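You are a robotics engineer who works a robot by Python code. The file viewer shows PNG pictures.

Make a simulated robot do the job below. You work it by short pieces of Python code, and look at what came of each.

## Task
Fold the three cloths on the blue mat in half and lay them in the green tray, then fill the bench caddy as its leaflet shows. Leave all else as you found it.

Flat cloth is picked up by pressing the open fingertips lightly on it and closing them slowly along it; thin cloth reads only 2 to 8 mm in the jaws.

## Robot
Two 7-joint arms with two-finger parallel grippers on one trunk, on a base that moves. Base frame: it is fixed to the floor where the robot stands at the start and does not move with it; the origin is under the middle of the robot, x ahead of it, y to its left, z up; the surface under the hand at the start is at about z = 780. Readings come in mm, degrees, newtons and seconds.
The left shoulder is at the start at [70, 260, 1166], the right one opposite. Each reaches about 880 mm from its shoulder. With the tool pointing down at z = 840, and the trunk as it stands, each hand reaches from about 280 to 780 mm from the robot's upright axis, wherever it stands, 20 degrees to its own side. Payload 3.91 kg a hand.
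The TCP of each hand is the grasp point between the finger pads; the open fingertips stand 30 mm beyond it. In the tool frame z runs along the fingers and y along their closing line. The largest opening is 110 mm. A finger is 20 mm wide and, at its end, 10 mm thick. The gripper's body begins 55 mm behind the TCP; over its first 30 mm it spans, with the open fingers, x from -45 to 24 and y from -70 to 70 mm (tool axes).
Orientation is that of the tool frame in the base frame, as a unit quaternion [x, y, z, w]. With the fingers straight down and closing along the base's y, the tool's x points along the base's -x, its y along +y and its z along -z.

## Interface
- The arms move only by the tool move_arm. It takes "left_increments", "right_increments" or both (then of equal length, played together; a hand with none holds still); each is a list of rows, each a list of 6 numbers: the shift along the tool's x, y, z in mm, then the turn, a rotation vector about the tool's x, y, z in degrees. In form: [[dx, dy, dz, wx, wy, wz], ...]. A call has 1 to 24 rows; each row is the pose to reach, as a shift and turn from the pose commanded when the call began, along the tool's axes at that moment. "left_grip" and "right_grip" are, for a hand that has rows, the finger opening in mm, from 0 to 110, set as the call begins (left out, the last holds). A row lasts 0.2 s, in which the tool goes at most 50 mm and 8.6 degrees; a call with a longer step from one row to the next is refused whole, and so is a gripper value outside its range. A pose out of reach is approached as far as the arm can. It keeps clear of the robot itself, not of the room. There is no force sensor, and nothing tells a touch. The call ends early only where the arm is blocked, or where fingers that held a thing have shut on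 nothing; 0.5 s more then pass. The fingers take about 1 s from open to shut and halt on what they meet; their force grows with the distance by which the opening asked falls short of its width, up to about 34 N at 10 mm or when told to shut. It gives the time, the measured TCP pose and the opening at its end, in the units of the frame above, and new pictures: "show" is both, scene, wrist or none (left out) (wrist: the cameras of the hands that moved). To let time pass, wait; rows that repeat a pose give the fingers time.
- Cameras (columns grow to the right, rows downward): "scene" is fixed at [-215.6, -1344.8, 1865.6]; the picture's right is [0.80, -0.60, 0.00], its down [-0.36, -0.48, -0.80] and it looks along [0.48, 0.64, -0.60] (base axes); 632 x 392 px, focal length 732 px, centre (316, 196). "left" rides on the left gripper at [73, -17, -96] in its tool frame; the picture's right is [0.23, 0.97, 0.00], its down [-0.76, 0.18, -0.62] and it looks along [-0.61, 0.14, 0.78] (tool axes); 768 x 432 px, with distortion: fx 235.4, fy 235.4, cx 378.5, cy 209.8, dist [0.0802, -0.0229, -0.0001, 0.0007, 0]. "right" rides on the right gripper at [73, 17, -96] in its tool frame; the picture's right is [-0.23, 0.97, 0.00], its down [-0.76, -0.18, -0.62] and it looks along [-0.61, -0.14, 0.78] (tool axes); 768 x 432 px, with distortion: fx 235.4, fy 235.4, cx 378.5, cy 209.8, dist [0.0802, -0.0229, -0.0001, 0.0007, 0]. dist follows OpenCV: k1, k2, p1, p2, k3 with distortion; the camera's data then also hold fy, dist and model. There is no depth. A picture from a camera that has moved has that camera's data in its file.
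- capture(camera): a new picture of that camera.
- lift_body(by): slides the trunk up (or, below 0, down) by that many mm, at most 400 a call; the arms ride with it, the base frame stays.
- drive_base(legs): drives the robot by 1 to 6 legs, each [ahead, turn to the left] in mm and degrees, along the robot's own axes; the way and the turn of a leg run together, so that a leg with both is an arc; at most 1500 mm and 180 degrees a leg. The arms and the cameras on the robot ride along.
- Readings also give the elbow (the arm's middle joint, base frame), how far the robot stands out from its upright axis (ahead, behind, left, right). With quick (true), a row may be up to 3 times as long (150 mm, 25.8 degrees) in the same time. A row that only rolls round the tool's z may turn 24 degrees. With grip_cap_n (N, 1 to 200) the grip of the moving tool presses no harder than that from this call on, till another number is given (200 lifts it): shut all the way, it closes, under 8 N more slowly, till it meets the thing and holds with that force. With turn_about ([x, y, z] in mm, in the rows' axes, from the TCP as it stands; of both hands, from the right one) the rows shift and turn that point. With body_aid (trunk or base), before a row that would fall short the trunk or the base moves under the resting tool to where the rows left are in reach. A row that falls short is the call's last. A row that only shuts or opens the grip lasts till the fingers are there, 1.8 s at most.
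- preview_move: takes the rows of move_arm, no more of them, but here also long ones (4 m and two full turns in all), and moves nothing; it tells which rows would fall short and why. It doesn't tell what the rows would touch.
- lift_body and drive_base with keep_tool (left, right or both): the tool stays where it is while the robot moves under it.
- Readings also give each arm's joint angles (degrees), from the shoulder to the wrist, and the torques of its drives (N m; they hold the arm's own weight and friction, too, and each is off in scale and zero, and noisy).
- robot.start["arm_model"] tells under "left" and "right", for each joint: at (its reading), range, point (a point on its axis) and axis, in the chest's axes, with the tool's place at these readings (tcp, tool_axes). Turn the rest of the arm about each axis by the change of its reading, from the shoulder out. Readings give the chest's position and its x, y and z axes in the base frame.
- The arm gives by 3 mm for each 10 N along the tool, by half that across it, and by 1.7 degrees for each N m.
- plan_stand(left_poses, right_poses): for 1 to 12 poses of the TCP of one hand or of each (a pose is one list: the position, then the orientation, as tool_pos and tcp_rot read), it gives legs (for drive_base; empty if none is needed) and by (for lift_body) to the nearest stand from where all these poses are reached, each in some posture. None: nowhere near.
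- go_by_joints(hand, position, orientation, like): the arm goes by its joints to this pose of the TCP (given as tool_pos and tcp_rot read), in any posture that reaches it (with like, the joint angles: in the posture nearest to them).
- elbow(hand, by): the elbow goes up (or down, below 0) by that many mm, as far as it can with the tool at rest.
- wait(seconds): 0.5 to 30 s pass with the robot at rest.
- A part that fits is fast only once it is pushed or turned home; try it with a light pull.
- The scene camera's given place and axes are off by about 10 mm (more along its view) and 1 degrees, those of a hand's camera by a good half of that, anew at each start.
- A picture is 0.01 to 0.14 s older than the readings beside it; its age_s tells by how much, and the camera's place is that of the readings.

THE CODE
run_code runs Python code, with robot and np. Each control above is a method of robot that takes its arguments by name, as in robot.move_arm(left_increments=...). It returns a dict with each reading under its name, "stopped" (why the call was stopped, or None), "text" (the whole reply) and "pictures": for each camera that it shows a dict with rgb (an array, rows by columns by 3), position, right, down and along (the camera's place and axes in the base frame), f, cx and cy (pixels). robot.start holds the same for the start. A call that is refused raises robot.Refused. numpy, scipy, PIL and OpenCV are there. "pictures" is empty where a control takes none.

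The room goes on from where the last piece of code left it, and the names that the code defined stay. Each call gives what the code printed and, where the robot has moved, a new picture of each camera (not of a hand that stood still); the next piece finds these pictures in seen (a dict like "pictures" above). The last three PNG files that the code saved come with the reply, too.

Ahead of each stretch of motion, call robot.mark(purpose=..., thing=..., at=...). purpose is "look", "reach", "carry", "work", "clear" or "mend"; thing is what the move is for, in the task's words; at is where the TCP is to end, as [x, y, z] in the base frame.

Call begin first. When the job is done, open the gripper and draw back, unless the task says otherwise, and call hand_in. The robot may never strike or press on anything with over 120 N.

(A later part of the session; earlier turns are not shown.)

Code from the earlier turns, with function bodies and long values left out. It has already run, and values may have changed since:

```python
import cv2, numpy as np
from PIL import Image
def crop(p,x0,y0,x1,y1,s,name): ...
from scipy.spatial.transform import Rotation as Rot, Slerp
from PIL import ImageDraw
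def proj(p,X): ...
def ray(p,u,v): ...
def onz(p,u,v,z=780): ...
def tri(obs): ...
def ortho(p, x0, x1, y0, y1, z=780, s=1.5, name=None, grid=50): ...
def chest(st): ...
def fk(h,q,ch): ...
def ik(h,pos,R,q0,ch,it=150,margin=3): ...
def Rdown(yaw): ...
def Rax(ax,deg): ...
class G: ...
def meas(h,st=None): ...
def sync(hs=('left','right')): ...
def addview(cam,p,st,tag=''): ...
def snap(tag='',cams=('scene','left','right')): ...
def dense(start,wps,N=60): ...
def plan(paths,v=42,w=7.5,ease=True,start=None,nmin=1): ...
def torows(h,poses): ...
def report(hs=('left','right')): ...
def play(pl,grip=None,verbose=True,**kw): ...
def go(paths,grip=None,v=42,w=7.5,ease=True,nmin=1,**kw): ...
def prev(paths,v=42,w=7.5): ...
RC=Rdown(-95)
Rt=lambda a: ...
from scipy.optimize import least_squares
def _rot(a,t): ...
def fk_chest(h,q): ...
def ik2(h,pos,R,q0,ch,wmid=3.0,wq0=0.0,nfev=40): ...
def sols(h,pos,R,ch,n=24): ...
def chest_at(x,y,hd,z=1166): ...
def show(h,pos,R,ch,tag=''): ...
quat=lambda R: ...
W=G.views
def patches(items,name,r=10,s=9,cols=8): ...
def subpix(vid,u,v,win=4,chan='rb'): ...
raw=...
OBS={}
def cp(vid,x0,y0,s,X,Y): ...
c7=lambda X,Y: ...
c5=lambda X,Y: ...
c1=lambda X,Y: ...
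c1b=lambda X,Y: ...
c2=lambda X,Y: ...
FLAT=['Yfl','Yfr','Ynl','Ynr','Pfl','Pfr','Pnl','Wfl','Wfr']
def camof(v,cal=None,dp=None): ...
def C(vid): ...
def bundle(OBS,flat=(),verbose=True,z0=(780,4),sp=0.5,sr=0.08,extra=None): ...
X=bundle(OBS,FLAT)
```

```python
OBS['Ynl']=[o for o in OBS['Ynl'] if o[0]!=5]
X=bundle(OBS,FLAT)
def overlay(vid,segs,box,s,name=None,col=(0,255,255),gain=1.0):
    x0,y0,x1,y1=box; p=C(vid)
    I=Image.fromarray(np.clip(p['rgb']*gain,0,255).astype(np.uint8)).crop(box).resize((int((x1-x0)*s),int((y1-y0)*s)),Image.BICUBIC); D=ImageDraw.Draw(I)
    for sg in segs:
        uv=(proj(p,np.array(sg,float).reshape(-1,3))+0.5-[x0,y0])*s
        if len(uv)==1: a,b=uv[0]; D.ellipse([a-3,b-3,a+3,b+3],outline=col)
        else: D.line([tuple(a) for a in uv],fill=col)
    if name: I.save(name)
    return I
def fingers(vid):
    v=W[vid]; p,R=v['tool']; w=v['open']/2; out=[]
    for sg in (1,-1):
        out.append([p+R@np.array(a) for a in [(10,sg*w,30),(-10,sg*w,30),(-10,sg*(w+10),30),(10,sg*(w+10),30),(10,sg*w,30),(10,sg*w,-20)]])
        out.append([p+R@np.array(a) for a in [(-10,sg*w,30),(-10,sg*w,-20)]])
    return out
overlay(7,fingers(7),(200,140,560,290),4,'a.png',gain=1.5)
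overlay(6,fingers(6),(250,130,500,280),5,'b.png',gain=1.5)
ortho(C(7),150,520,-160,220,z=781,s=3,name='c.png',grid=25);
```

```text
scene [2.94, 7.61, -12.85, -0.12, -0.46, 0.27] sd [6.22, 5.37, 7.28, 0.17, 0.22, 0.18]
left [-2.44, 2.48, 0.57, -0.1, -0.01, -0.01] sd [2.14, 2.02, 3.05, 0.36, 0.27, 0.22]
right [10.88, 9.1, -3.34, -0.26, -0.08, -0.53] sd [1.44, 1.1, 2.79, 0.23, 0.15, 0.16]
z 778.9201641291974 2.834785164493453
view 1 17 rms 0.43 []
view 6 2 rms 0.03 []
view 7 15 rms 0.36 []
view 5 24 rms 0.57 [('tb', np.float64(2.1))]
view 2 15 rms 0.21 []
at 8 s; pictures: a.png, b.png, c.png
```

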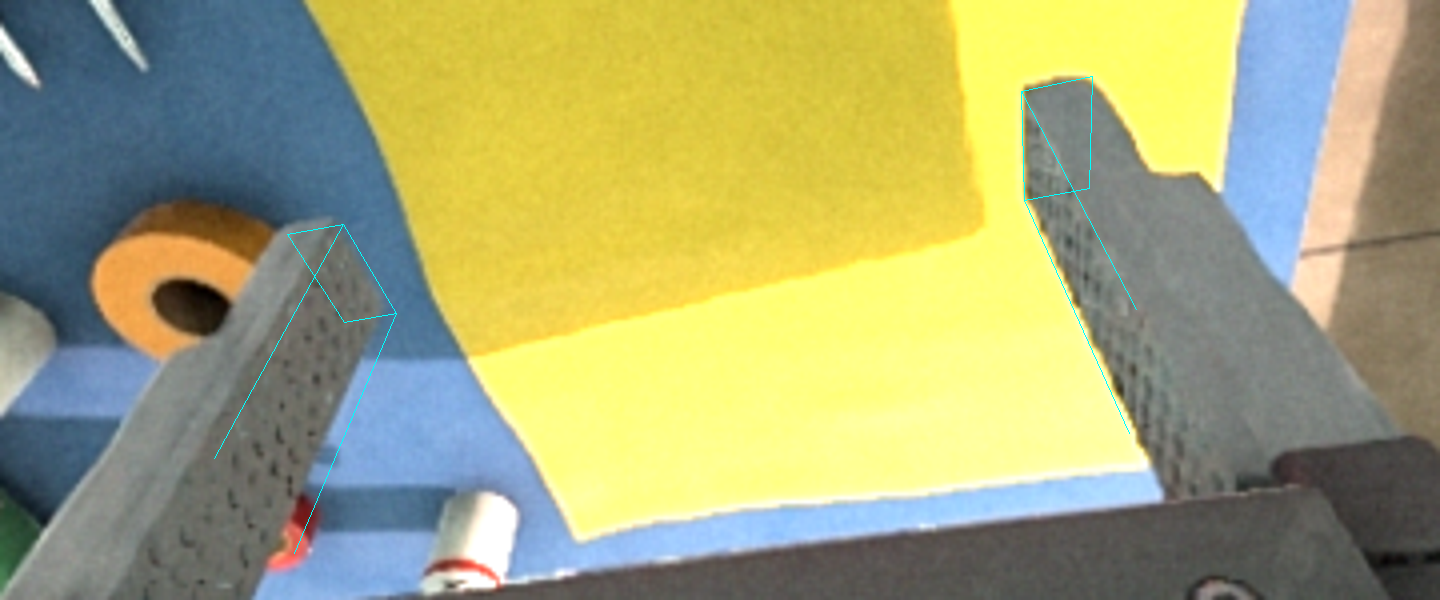

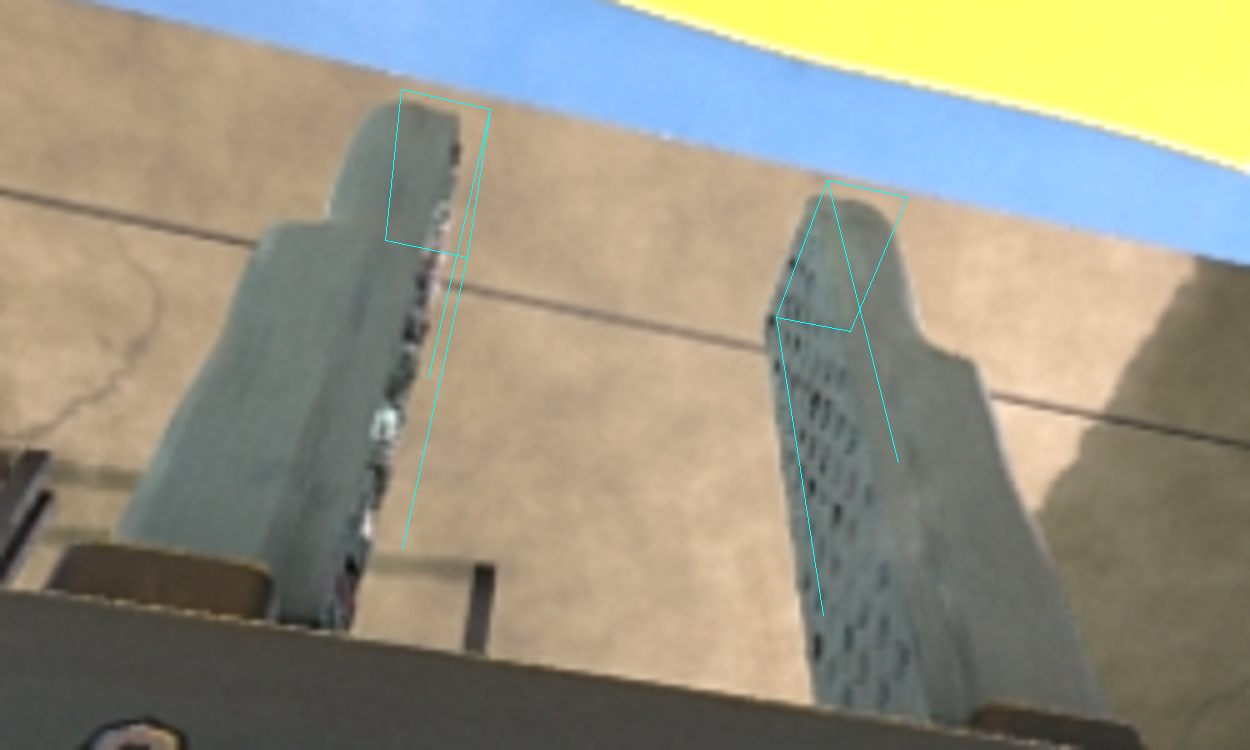

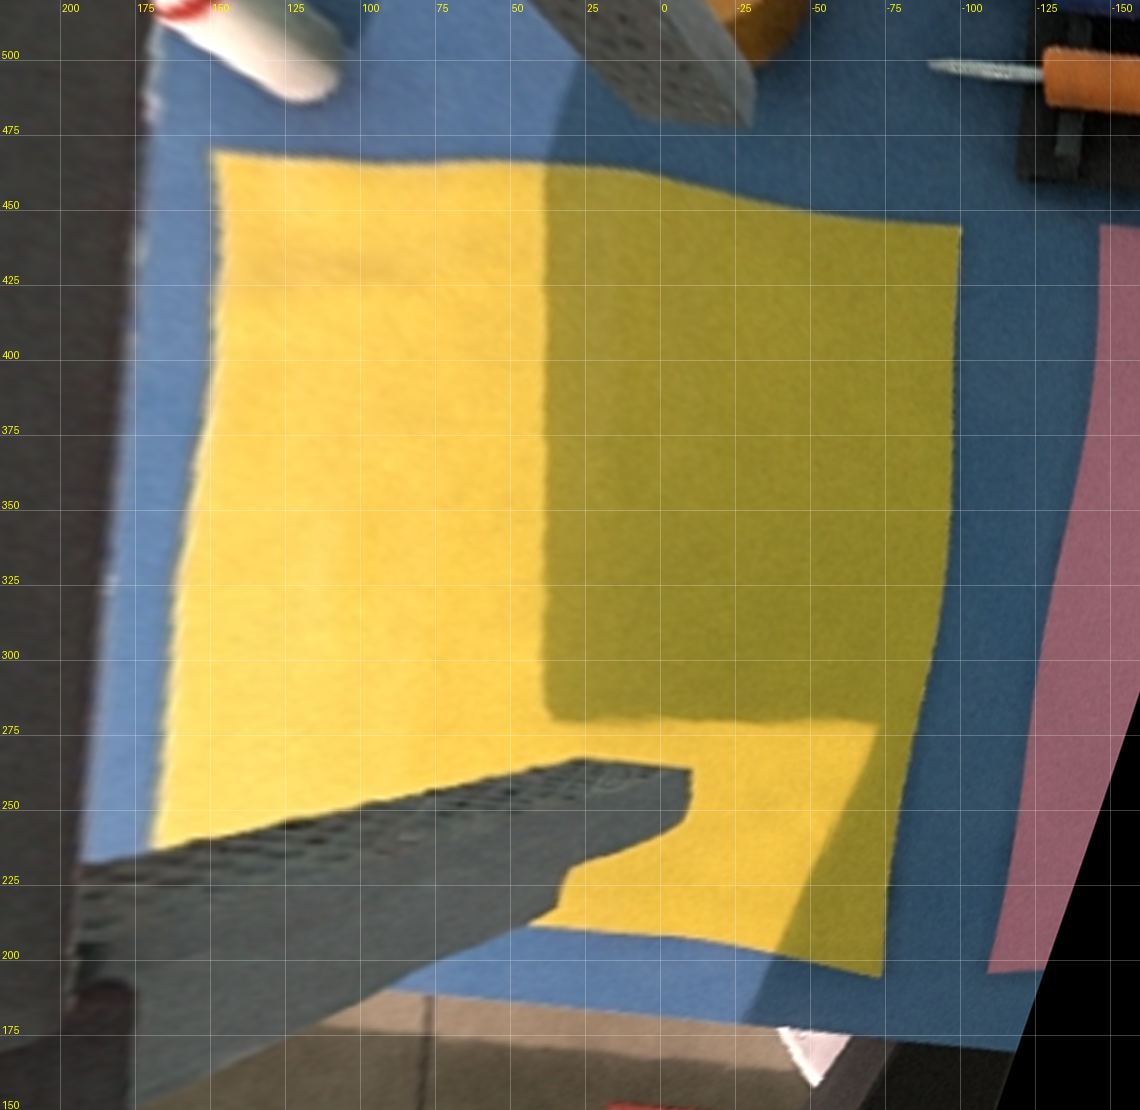

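```python
FING=[(7,(10,1),cp(7,200,140,4,1022,91)),(7,(-10,1),cp(7,200,140,4,1025,200)),(7,(10,-1),cp(7,200,140,4,333,220)),(7,(-10,-1),cp(7,200,140,4,386,308)),
      (6,(10,-1),cp(6,250,130,5,458,115)),(6,(10,1),cp(6,250,130,5,810,197)),(6,(-10,1),cp(6,250,130,5,766,325))]
def fextra(cal,X):
    out=[]
    for vid,(x,sg),o in FING:
        v=W[vid]; p,R=v['tool']; out.append((proj(camof(v,cal),p+R@np.array([x,sg*(v['open']/2+0.8),30]))-o[1:])/1.0)
    return np.concatenate(out)
X=bundle(OBS,FLAT,extra=fextra); print(fextra(G.cal,X))
def clothframe(fl,fr,nl,nr):
    c=(fl+fr+nl+nr)/4; a=(fl+nl)/2-(fr+nr)/2; b=(fl+fr)/2-(nl+nr)/2
    print('centre',c,'width',np.linalg.norm(a),'depth',np.linalg.norm(b),'angle',np.degrees(np.arctan2(a[0],a[1])),np.degrees(np.arctan2(-b[1],b[0])))
    a[2]=0; return c,a/np.linalg.norm(a)
c,u=clothframe(X['Yfl'],X['Yfr'],X['Ynl'],X['Ynr'])
RC=Rdown(-90-np.degrees(np.arctan2(u[0],u[1])))
pL=c+104*u; pR=c-104*u
at=lambda p,z: np.array([p[0],p[1],z],float)
robot.mark(purpose='reach',thing='yellow cloth',at=[float(x) for x in at(pL,810)])
go({'left':[(at(pL,850),RC),(at(pL,816),RC)],'right':[(at(pR,850),RC),(at(pR,816),RC)]},grip={'left':40,'right':40},v=[30,18])
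V=snap('just above yellow')
```

```text
scene [5.94, 6.26, -10.66, -0.15, -0.61, 0.13] sd [5.75, 4.7, 6.16, 0.16, 0.2, 0.15]
left [-1.0, 5.28, 1.7, -0.14, -0.17, -0.3] sd [0.9, 0.75, 0.93, 0.24, 0.23, 0.13]
right [10.22, 9.57, -3.35, -0.21, 0.04, -0.71] sd [0.69, 0.49, 0.71, 0.19, 0.12, 0.11]
z 779.088825780872 1.3483616430271121
view 1 17 rms 0.42 []
view 6 2 rms 0.08 []
view 7 15 rms 0.37 []
view 5 24 rms 0.58 [('tb', np.float64(2.1))]
view 2 15 rms 0.22 []
[ 0.  -0.7 -0.1 -0.5 -0.1  0.4 -0.   0.8  0.6  0.2  0.5 -0.9 -0.6  0.5]
centre [330.5  39.1 779.2] width 250.90939979664566 depth 254.37035084071897 angle 5.265421948566029 5.857860559806107
left pos [340.5 142.9 815.3] err [ 0.5  0.2 -0.7] rerr 0.3 open 40.0 q [99.3, 11.6, -126.5, 133.6, -57.5, -15.9, -71.0] tq [16.37, -0.48, 4.79, 2.99, 0.1, -0.1, 0.13]
right pos [321.3 -63.9 816. ] err [0.4 0.6 0. ] rerr 0.4 open 40.5 q [99.2, -2.4, -122.8, 128.8, -57.5, -12.2, 129.9] tq [17.05, -0.18, 4.77, 0.49, 0.03, 0.19, 0.05]
t 10.0 chest [0.3, 0.2, 1165.5] base [-4.2, 0.1, -0.2] stopped None
views {'scene': 8, 'left': 9, 'right': 10}
at 10 s; pictures: scene, right, left
```

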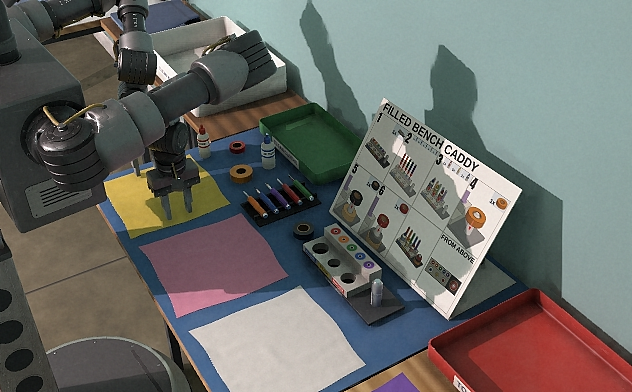

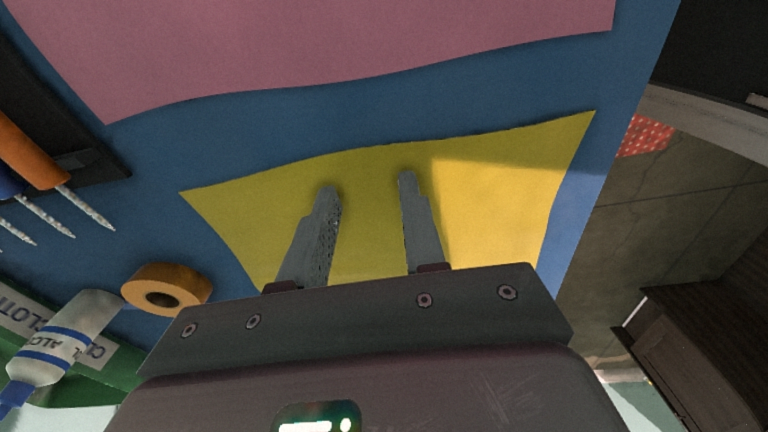

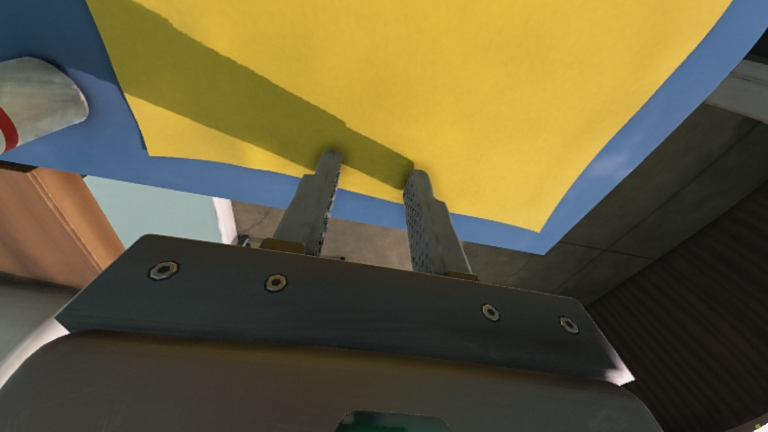

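```python
def addobs(names,vids,win=4,maxd=4):
    it=[]
    for vid in vids:
        for k in names:
            u,v=proj(C(vid),G.X[k])
            if 6<u<W[vid]['rgb'].shape[1]-6 and 6<v<W[vid]['rgb'].shape[0]-6:
                u2,v2=subpix(vid,u,v,win)
                if np.hypot(u2-u,v2-v)<maxd: it.append((k,vid,u2,v2)); print(k,vid,'shift %.1f %.1f'%(u2-u,v2-v))
    return it
it=addobs(['Yfl','Ynl'],[9],5,6)+addobs(['Yfr','Ynr','Pfl','Pnl'],[10],5,6)
patches(it,'a.png')
for k,*o in it: OBS[k].append(tuple(o))
X=bundle(OBS,FLAT,extra=fextra)
c2_,u2_=clothframe(X['Yfl'],X['Yfr'],X['Ynl'],X['Ynr'])
for k in FLAT: print(k,X[k])
crop(W[9],280,110,480,230,6,'b.png')
```

```text
Yfl 9 shift -1.0 1.6
Ynl 9 shift 1.3 1.1
Yfr 10 shift 1.9 1.0
Ynr 10 shift 3.0 0.8
Pfl 10 shift 2.6 1.5
Pnl 10 shift 2.5 1.5
scene [6.96, 6.17, -9.77, -0.14, -0.66, 0.16] sd [5.69, 4.64, 5.41, 0.16, 0.19, 0.15]
left [-1.08, 5.14, 1.79, -0.11, -0.1, -0.28] sd [0.78, 0.67, 0.86, 0.2, 0.21, 0.13]
right [10.44, 9.47, -3.6, -0.22, 0.08, -0.71] sd [0.66, 0.48, 0.7, 0.18, 0.12, 0.1]
z 779.7363980959552 1.0590004305777534
view 1 17 rms 0.42 []
view 6 2 rms 0.24 []
view 7 15 rms 0.38 []
view 5 24 rms 0.58 [('tb', np.float64(2.1))]
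view 9 2 rms 0.15 []
view 10 4 rms 0.11 []
view 2 15 rms 0.21 []
centre [330.1  39.1 779.9] width 250.57542834308393 depth 254.1918177478333 angle 5.28897227642435 5.8061143068227965
Yfl [468.2 151.  780.3]
Yfr [444.8 -98.5 779.5]
Ynl [215.  176.8 779.8]
Ynr [192.2 -72.8 779.9]
Pfl [ 445.6 -145.   779.2]
Pfr [ 411.8 -393.1  779.9]
Pnl [ 194.  -108.5  779.7]
Wfl [ 414.7 -430.6  779.6]
Wfr [ 390.2 -678.6  779.6]
at 10 s; pictures: a.png, b.png
```

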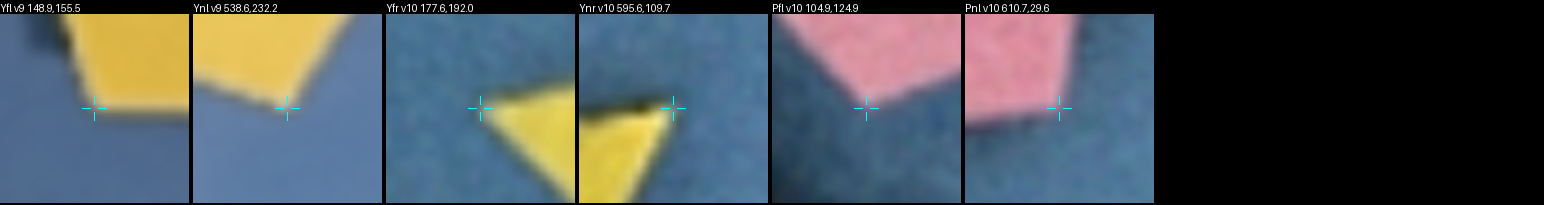

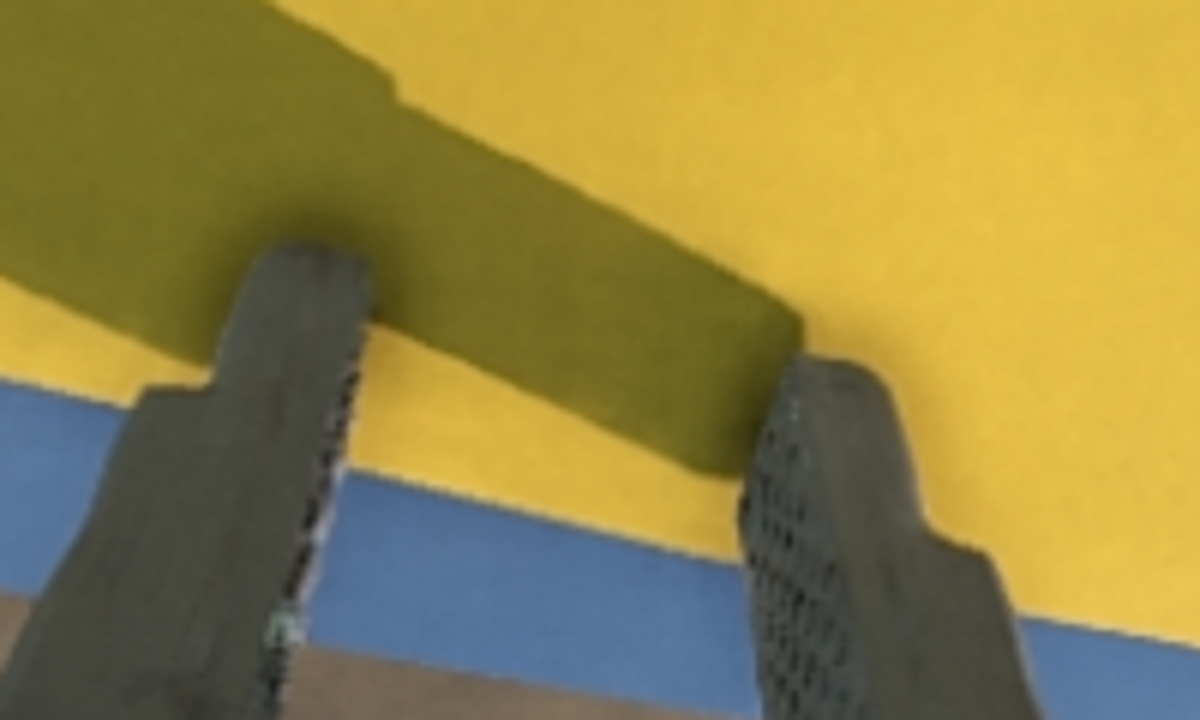

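```python
go({'left':[(at(pL,808.5),RC)],'right':[(at(pR,808.5),RC)]},v=4,ease=False)
V=snap('press yellow')
```

```text
left pos [340.2 143.  811.7] err [0.2 0.3 3.2] rerr 0.3 open 40.0 q [98.6, 11.6, -126.7, 133.0, -57.5, -16.4, -71.5] tq [13.63, -0.96, 4.29, 2.08, 0.27, 0.26, 0.16]
right pos [320.9 -64.5 811.1] err [-0.  -0.   2.6] rerr 0.2 open 40.5 q [98.4, -2.5, -123.3, 128.2, -57.6, -12.9, 129.5] tq [13.62, -0.35, 3.19, 0.29, 0.23, 0.03, -0.01]
t 10.8 chest [-1.0, -0.2, 1166.0] base [-4.2, 0.1, -0.2] stopped None
views {'scene': 11, 'left': 12, 'right': 13}
at 11 s; pictures: scene, right, left
```

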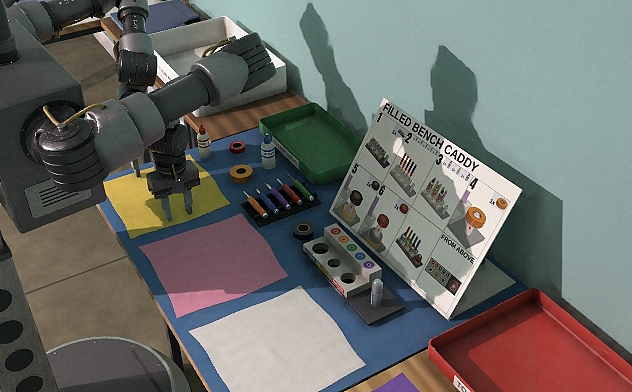

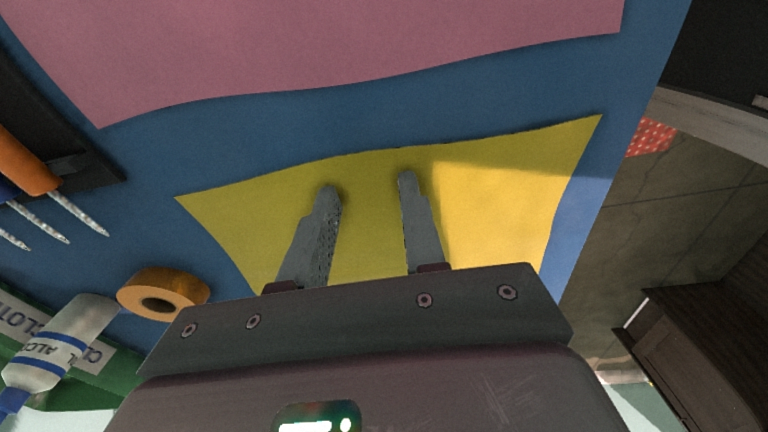

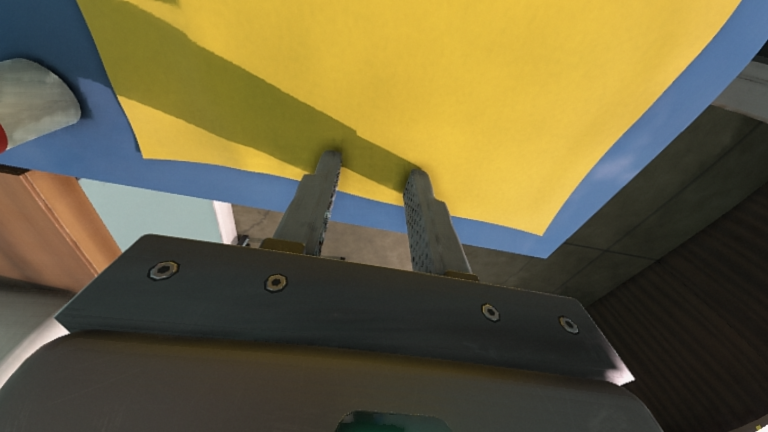

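```python
robot.mark(purpose='work',thing='yellow cloth',at=[float(x) for x in at(pL,810)])
play({'left':[(at(pL,809.6),RC)]*7,'right':[(at(pR,809.3),RC)]*7},grip={'left':0,'right':0},grip_cap_n=7)
V=snap('pinch yellow')
```

```text
left pos [339.6 142.5 811.6] err [-0.4 -0.2  2. ] rerr 0.2 open 19.7 q [98.7, 11.3, -126.6, 133.0, -57.7, -15.9, -71.2] tq [15.15, -1.22, 4.1, 1.92, 0.2, -0.2, 0.05]
right pos [320.1 -64.1 811.2] err [-0.8  0.4  1.9] rerr 0.2 open 19.0 q [98.4, -2.6, -123.2, 128.5, -57.7, -13.1, 130.1] tq [15.64, -0.32, 3.83, 0.91, 0.08, 0.0, 0.07]
t 12.8 chest [-0.6, 0.3, 1165.6] base [-4.2, 0.1, -0.2] stopped None
views {'scene': 14, 'left': 15, 'right': 16}
at 13 s; pictures: scene, right, left
```

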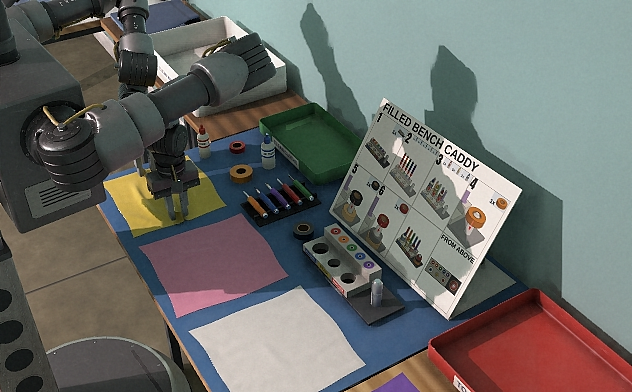

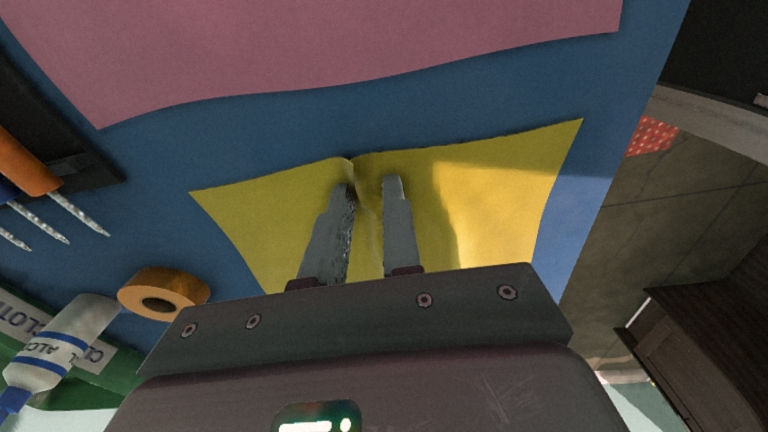

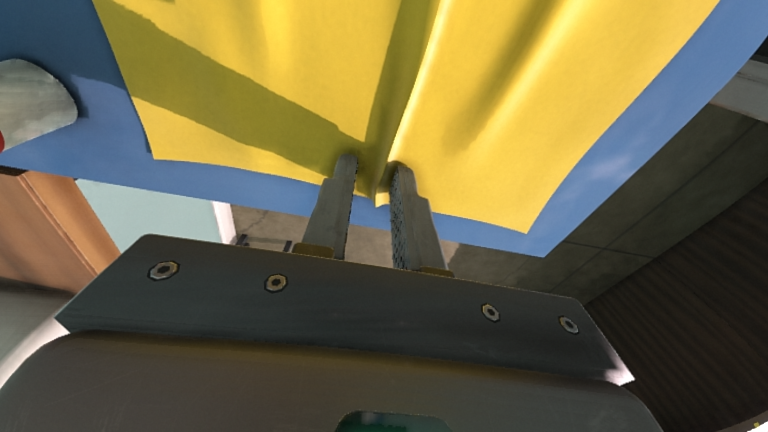

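```python
play({'left':[(at(pL,809.6),RC)]*2,'right':[(at(pR,809.3),RC)]*2},grip={'left':0,'right':0},grip_cap_n=25)
V=snap('pinched yellow')
```

```text
left pos [338.5 142.7 811.7] err [-1.5  0.   2.1] rerr 0.2 open 2.0 q [98.6, 11.5, -126.6, 133.3, -57.6, -16.4, -71.2] tq [15.4, -0.42, 4.06, 0.71, -0.36, -0.43, 0.03]
right pos [320.7 -63.8 811.2] err [-0.2  0.7  1.9] rerr 0.2 open 2.0 q [98.4, -2.4, -123.1, 128.4, -57.7, -13.1, 129.8] tq [15.23, -0.49, 4.64, 0.9, 0.26, 0.36, 0.11]
t 14.0 chest [-0.8, 0.0, 1165.5] base [-4.2, 0.1, -0.2] stopped None
views {'scene': 17, 'left': 18, 'right': 19}
at 14 s; pictures: scene, right, left
```

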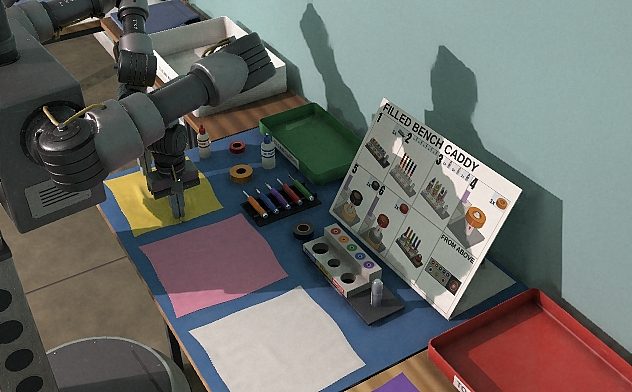

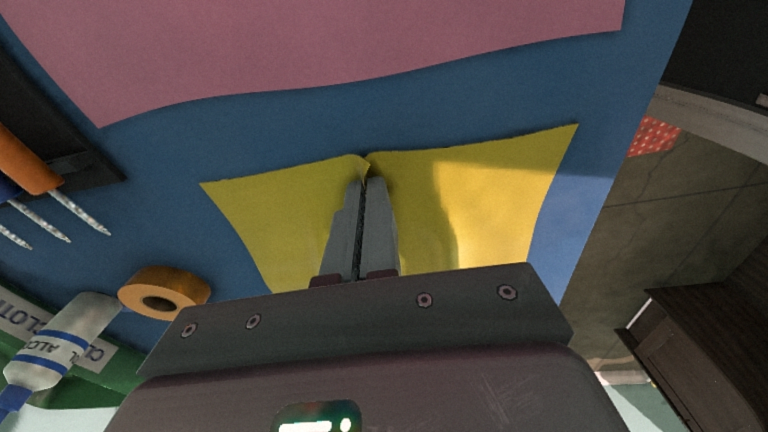

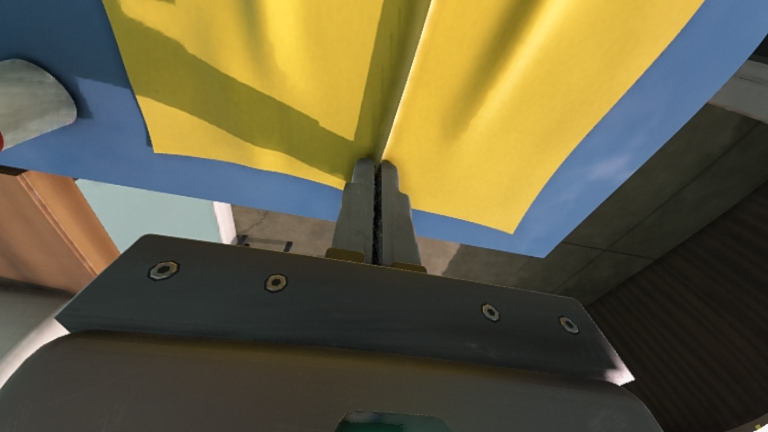

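```python
for vid,pts,p0 in ((18,[(153,152),(513,234)],pL),(19,[(199,183),(579,124)],pR)):
    for uv in pts:
        Q=onz(C(vid),*subpix(vid,*uv),780); print(vid,Q,'from pinch',(Q-p0)@np.array([u[1],-u[0],0]))
a=ortho(C(5),600,920,-240,200,z=814,s=2.2,name='a.png',grid=25)
a=ortho(C(1),600,920,-240,200,z=814,s=2.2,name='b.png',grid=25)
robot.mark(purpose='work',thing='yellow cloth',at=[float(x) for x in at(pL+[20,0,0],985)])
go({'left':[(at(pL,880),RC),(at(pL+[20,0,0],985),RC)],'right':[(at(pR,880),RC),(at(pR+[20,0,0],985),RC)]},v=[20,26])
V=snap('yellow hanging')
crop(V['scene'],80,80,300,260,5,'c.png')
```

```text
18 [460.  146.8 780. ] from pinch 119.05981919289809
18 [233.  178.4 780. ] from pinch -109.78978700882881
19 [ 420.9 -101.7  780. ] from pinch 102.96329111943412
19 [201.6 -70.3 780. ] from pinch -118.25719254744094
left pos [359.6 142.5 985.6] err [-0.4 -0.2  0.6] rerr 0.3 open 2.4 q [124.0, 18.6, -113.4, 138.5, -58.5, 13.1, -68.6] tq [14.67, -0.09, 5.1, -1.38, -0.2, 0.16, 0.12]
right pos [341.7 -65.1 985.6] err [ 0.8 -0.6  0.6] rerr 0.3 open 2.2 q [122.6, 6.2, -107.6, 133.8, -57.7, 14.2, 131.9] tq [15.45, 1.38, 5.04, -1.98, -0.12, 0.14, 0.06]
t 16.3 chest [0.5, -0.0, 1166.2] base [-4.2, 0.1, -0.2] stopped None
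views {'scene': 20, 'left': 21, 'right': 22}
at 19 s; pictures: scene, right, left, a.png, b.png, c.png
```

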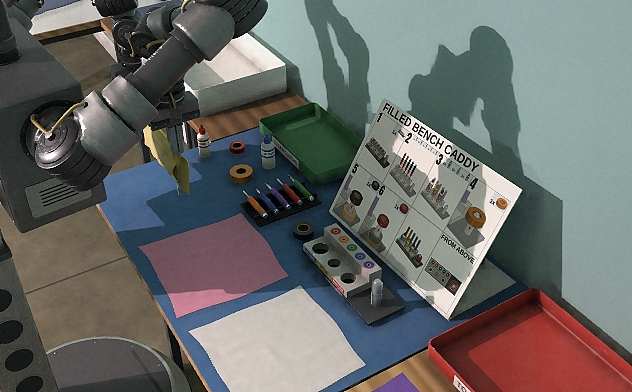

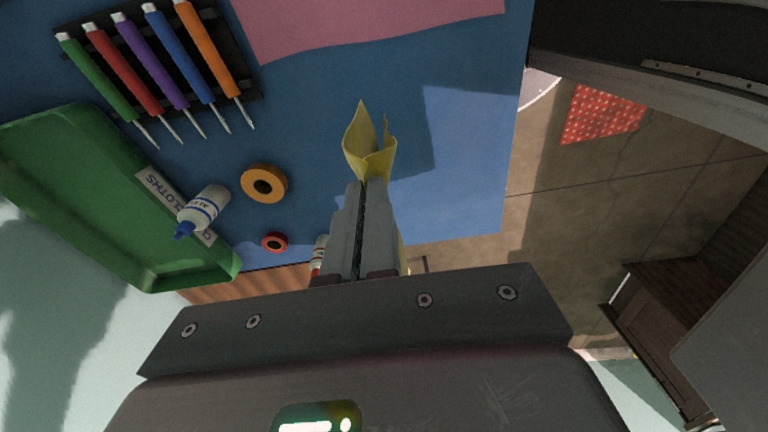

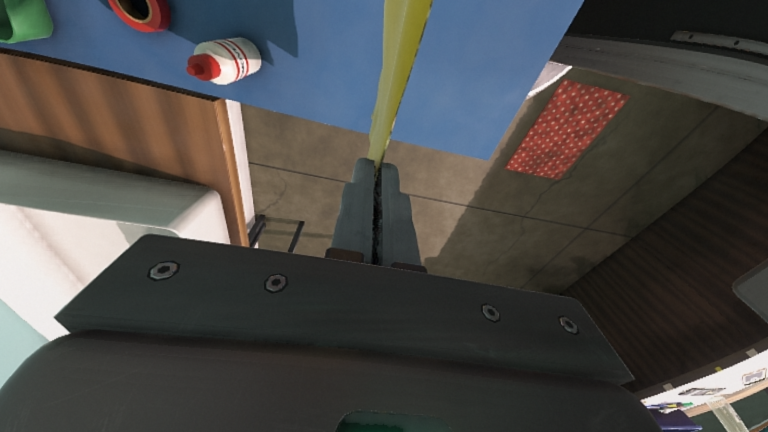

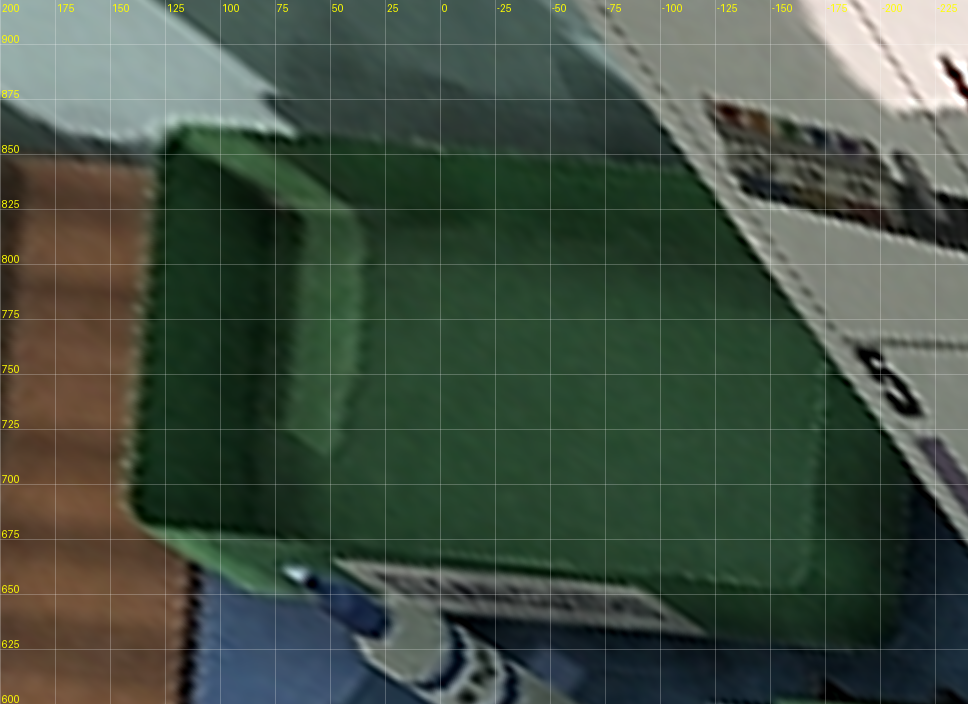

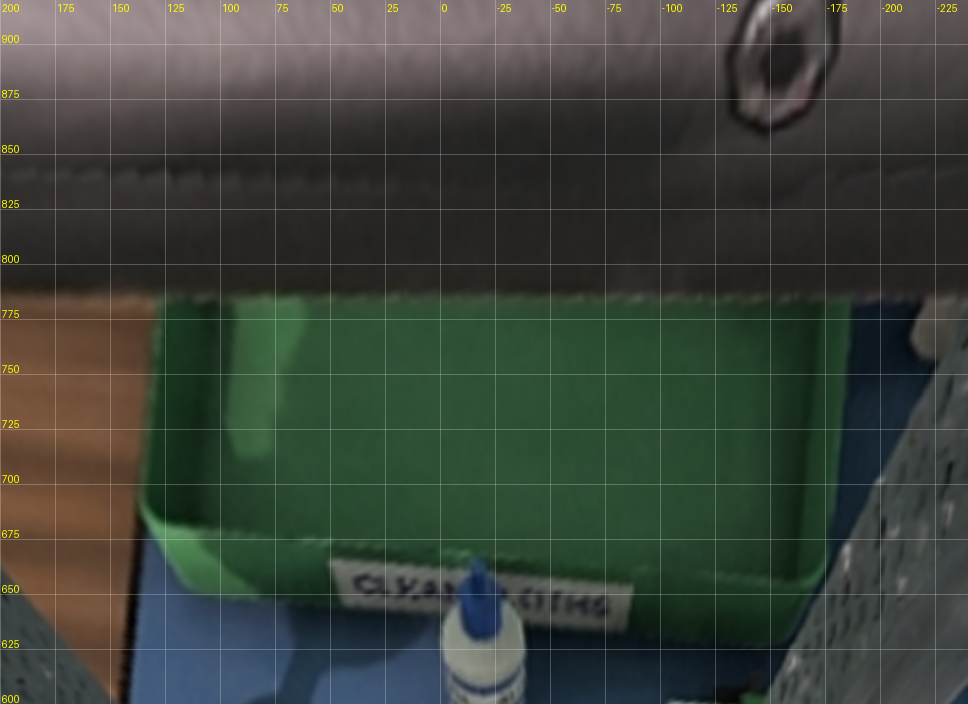

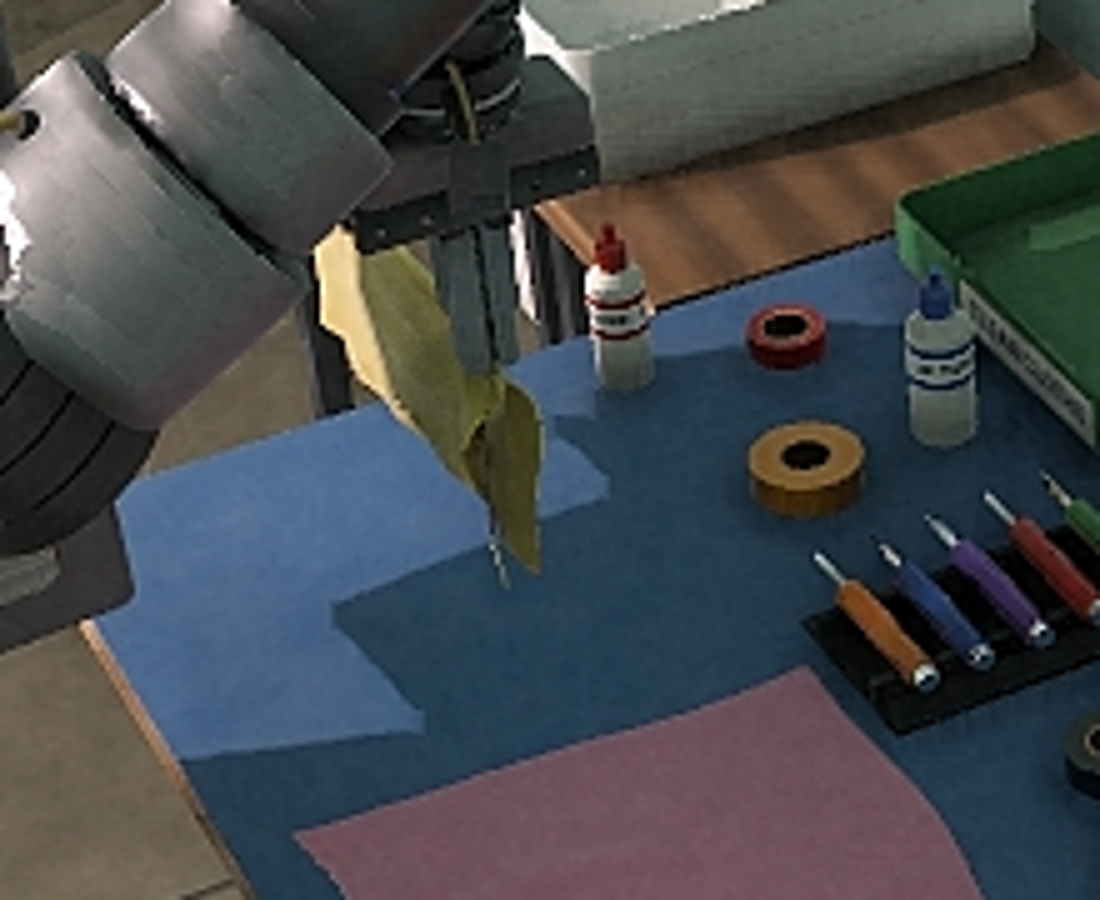

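```python
TA=np.radians(5.3); tu=np.array([np.sin(TA),np.cos(TA),0]); tn=np.array([np.cos(TA),-np.sin(TA),0]); TC=np.array([760,-23,783.])
def tpose(side,s,h,tilt,half=104,off=0):
    R=Rax(tu,-tilt)@Rdown(-90-5.3)
    tip=TC+s*tn+(side*half+off)*tu+[0,0,h]
    return tip-30*R[:,2],R
def both(lst,half=104,off=0): return {'left':[tpose(1,*a,half=half,off=off) for a in lst],'right':[tpose(-1,*a,half=half,off=off) for a in lst]}
carry=[(-310,235,10),(-130,240,26),(20,200,38),(70,142,40)]
drape=[(72,126,40),(50,106,38),(0,66,31),(-35,30,24),(-52,9,20)]
r=prev(both(carry+drape))
for a in carry+drape: print(a,tpose(1,*a)[0],tpose(-1,*a)[0])
```

```text
18 rows: every row is in reach
(-310, 235, 10) [ 455.7  109.7 1047.5] [ 436.5  -97.4 1047.5]
(-130, 240, 26) [ 627.1   93.8 1050. ] [ 607.9 -113.3 1050. ]
(20, 200, 38) [ 771.1   80.4 1006.6] [ 751.9 -126.7 1006.6]
(70, 142, 40) [820.1  75.9 948. ] [ 800.9 -131.2  948. ]
(72, 126, 40) [822.1  75.7 932. ] [ 802.9 -131.4  932. ]
(50, 106, 38) [801.   77.6 912.6] [ 781.8 -129.5  912.6]
(0, 66, 31) [754.2  82.  874.7] [ 735.  -125.1  874.7]
(-35, 30, 24) [722.6  84.9 840.4] [ 703.4 -122.2  840.4]
(-52, 9, 20) [707.6  86.3 820.2] [ 688.4 -120.8  820.2]
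at 19 s; pictures: scene
```

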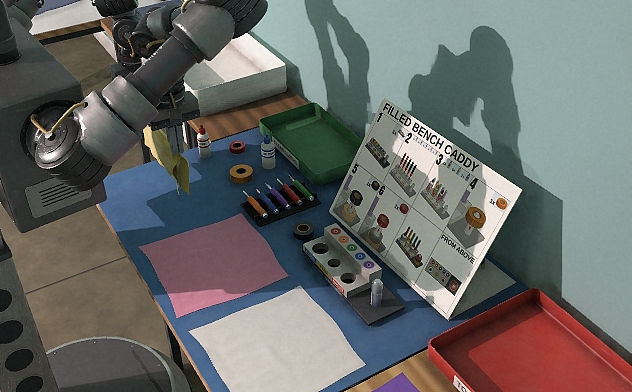

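```python
def onplane(p,u,v,P0_,n):
    d=ray(p,u,v); return p['position']+d*((np.array(P0_)-p['position'])@n)/(d@n)
LB=onz(C(5),*c5(709,668)[1:],783); print('leaflet bottom-left',LB,'top-left',onplane(C(5),*c5(1015,42)[1:],LB,tu))
carry=[(-310,235,10),(-130,240,26),(10,200,37),(60,145,38)]
robot.mark(purpose='carry',thing='yellow cloth',at=[float(x) for x in tpose(1,-52,9,20)[0]])
go(both(carry),v=[36,40,34,22])
V=snap('yellow over tray')
crop(V['scene'],230,40,420,220,6,'c.png')
```

```text
leaflet bottom-left [ 613.2 -270.1  783. ] top-left [ 759.7 -283.7 1047.9]
left pos [810.5  77.2 951.8] err [-0.5  0.5  0.2] rerr 0.2 open 2.4 q [98.7, -5.0, -127.6, 39.7, -43.4, 6.2, -127.7] tq [24.99, -0.4, 2.99, -4.18, 0.54, -0.64, 0.22]
right pos [ 791.9 -131.6  950.1] err [ 0.2 -1.2 -1.5] rerr 0.2 open 2.2 q [100.8, 2.4, -123.4, 52.1, -49.8, -4.5, 61.4] tq [26.61, 0.48, 4.18, -3.58, 0.57, -0.57, 0.07]
t 22.7 chest [-0.1, -0.2, 1166.7] base [-4.2, 0.1, -0.2] stopped None
views {'scene': 23, 'left': 24, 'right': 25}
at 25 s; pictures: scene, right, left, c.png
```

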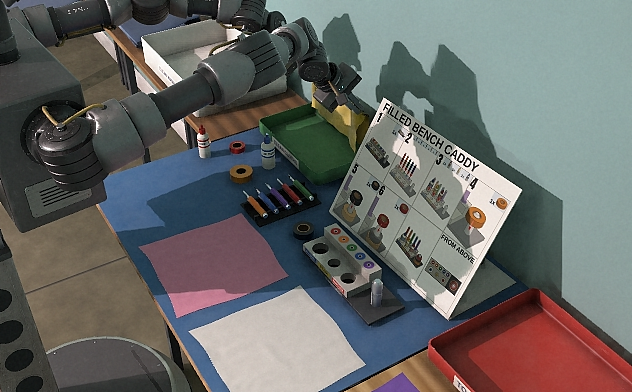

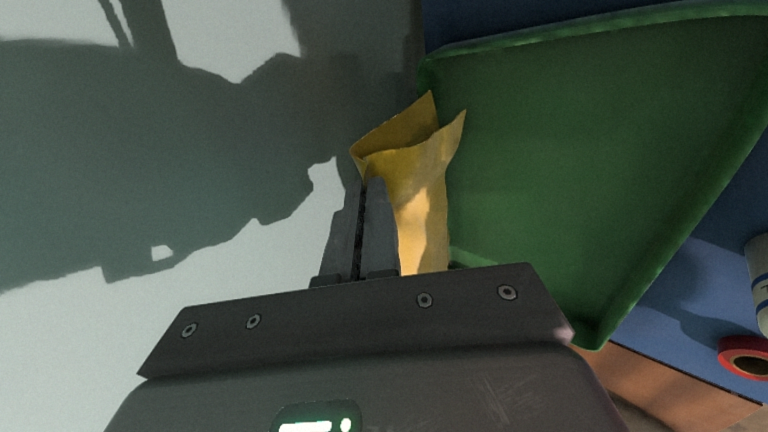

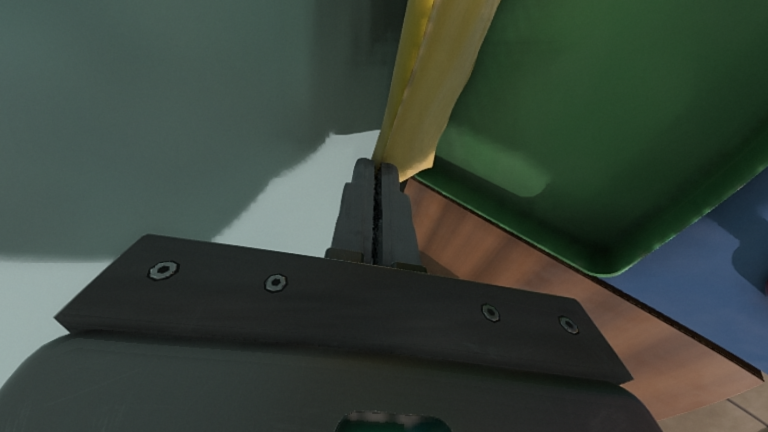

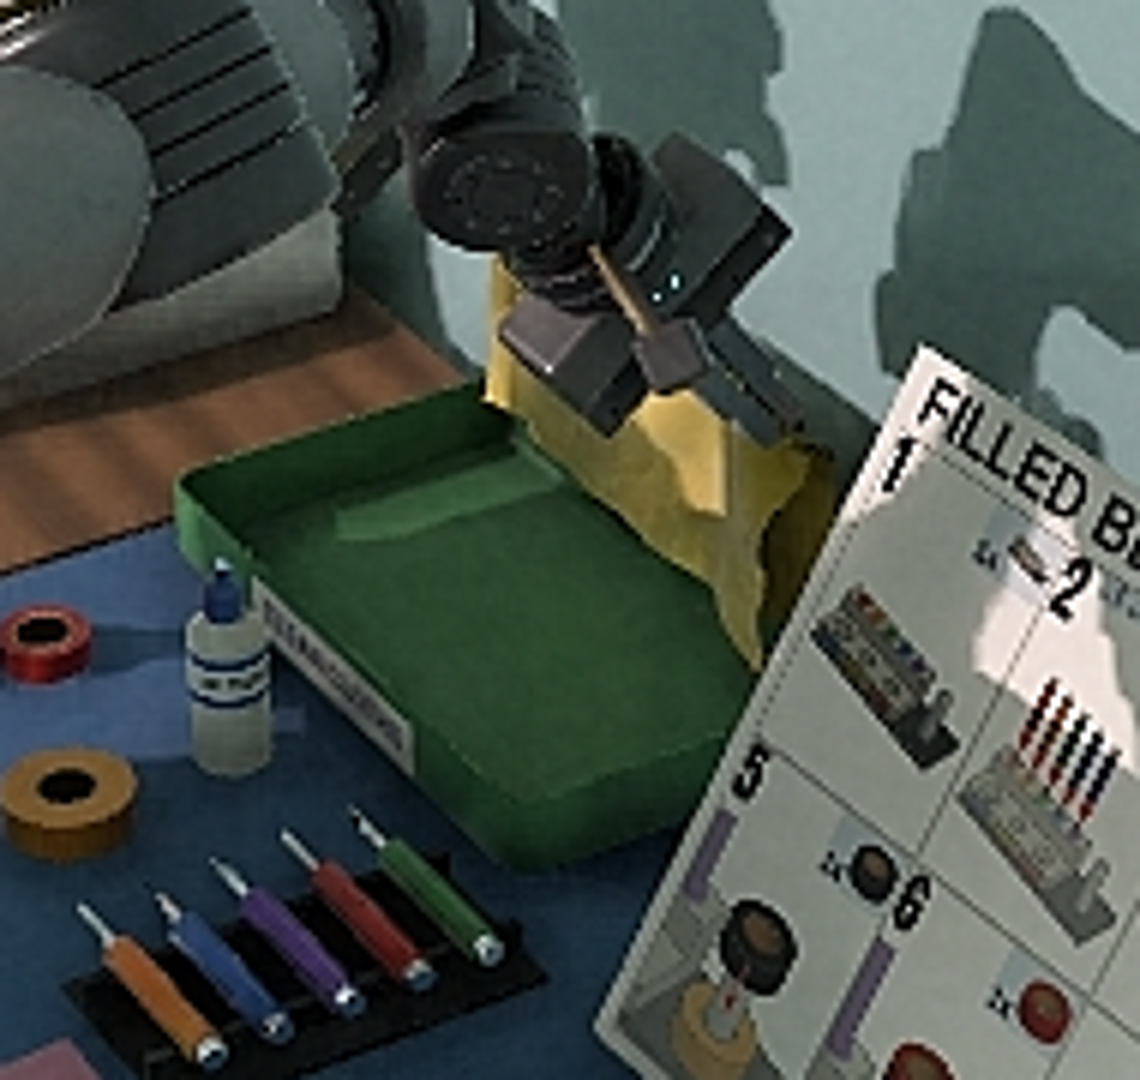

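```python
def tray(Q): d=np.array(Q)-TC; return np.array([d@tn,d@tu,d[2]])
for a,b in (((23,)+cp(23,230,40,6,758,668)[1:],(25,466,109)),((23,)+cp(23,230,40,6,487,398)[1:],(24,434,167))):
    Q,e=tri([(C(a[0]),*a[1:]),(C(b[0]),*b[1:])]); print(tray(Q),e)
for uv in ((431,90),): print([tray(onz(C(25),*uv,z)) for z in (810,820,830)])
def trayortho(vid,h,name,s=3):
    p=C(vid); ss=130-np.arange(260*s)/s; tt=190-np.arange(380*s)/s
    T_,S_=np.meshgrid(tt,ss); Q=TC+S_[...,None]*tn+T_[...,None]*tu+np.array([0,0,h])
    uv=proj(p,Q).astype(np.float32); im=cv2.remap(p['rgb'],uv[...,0],uv[...,1],cv2.INTER_CUBIC)
    I=Image.fromarray(np.clip(im*1.5,0,255).astype(np.uint8)); D=ImageDraw.Draw(I,'RGBA')
    for x in range(-125,126,25): D.line([(0,(130-x)*s),(I.width,(130-x)*s)],fill=(255,255,255,60)); D.text((2,(130-x)*s-11),str(x),fill=(255,255,0))
    for y in range(-175,176,25): D.line([((190-y)*s,0),((190-y)*s,I.height)],fill=(255,255,255,60)); D.text(((190-y)*s+2,2),str(y),fill=(255,255,0))
    I.save(name)
trayortho(25,32,'a.png'); trayortho(24,32,'b.png'); trayortho(25,0,'c.png')
```

```text
[  45.4 -117.6   31.4] [3.0238516693018305, 3.0238516693019126]
[ 60.5 129.5  39.4] [0.17814910662194589, 0.1781491066222125]
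[array([  75.6, -131.2,   27. ]), array([  69.8, -134.1,   37. ]), array([  64.1, -137. ,   47. ])]
code20:9: RuntimeWarning: overflow encountered in cast
  uv=proj(p,Q).astype(np.float32); im=cv2.remap(p['rgb'],uv[...,0],uv[...,1],cv2.INTER_CUBIC)
at 25 s; pictures: a.png, b.png, c.png
```

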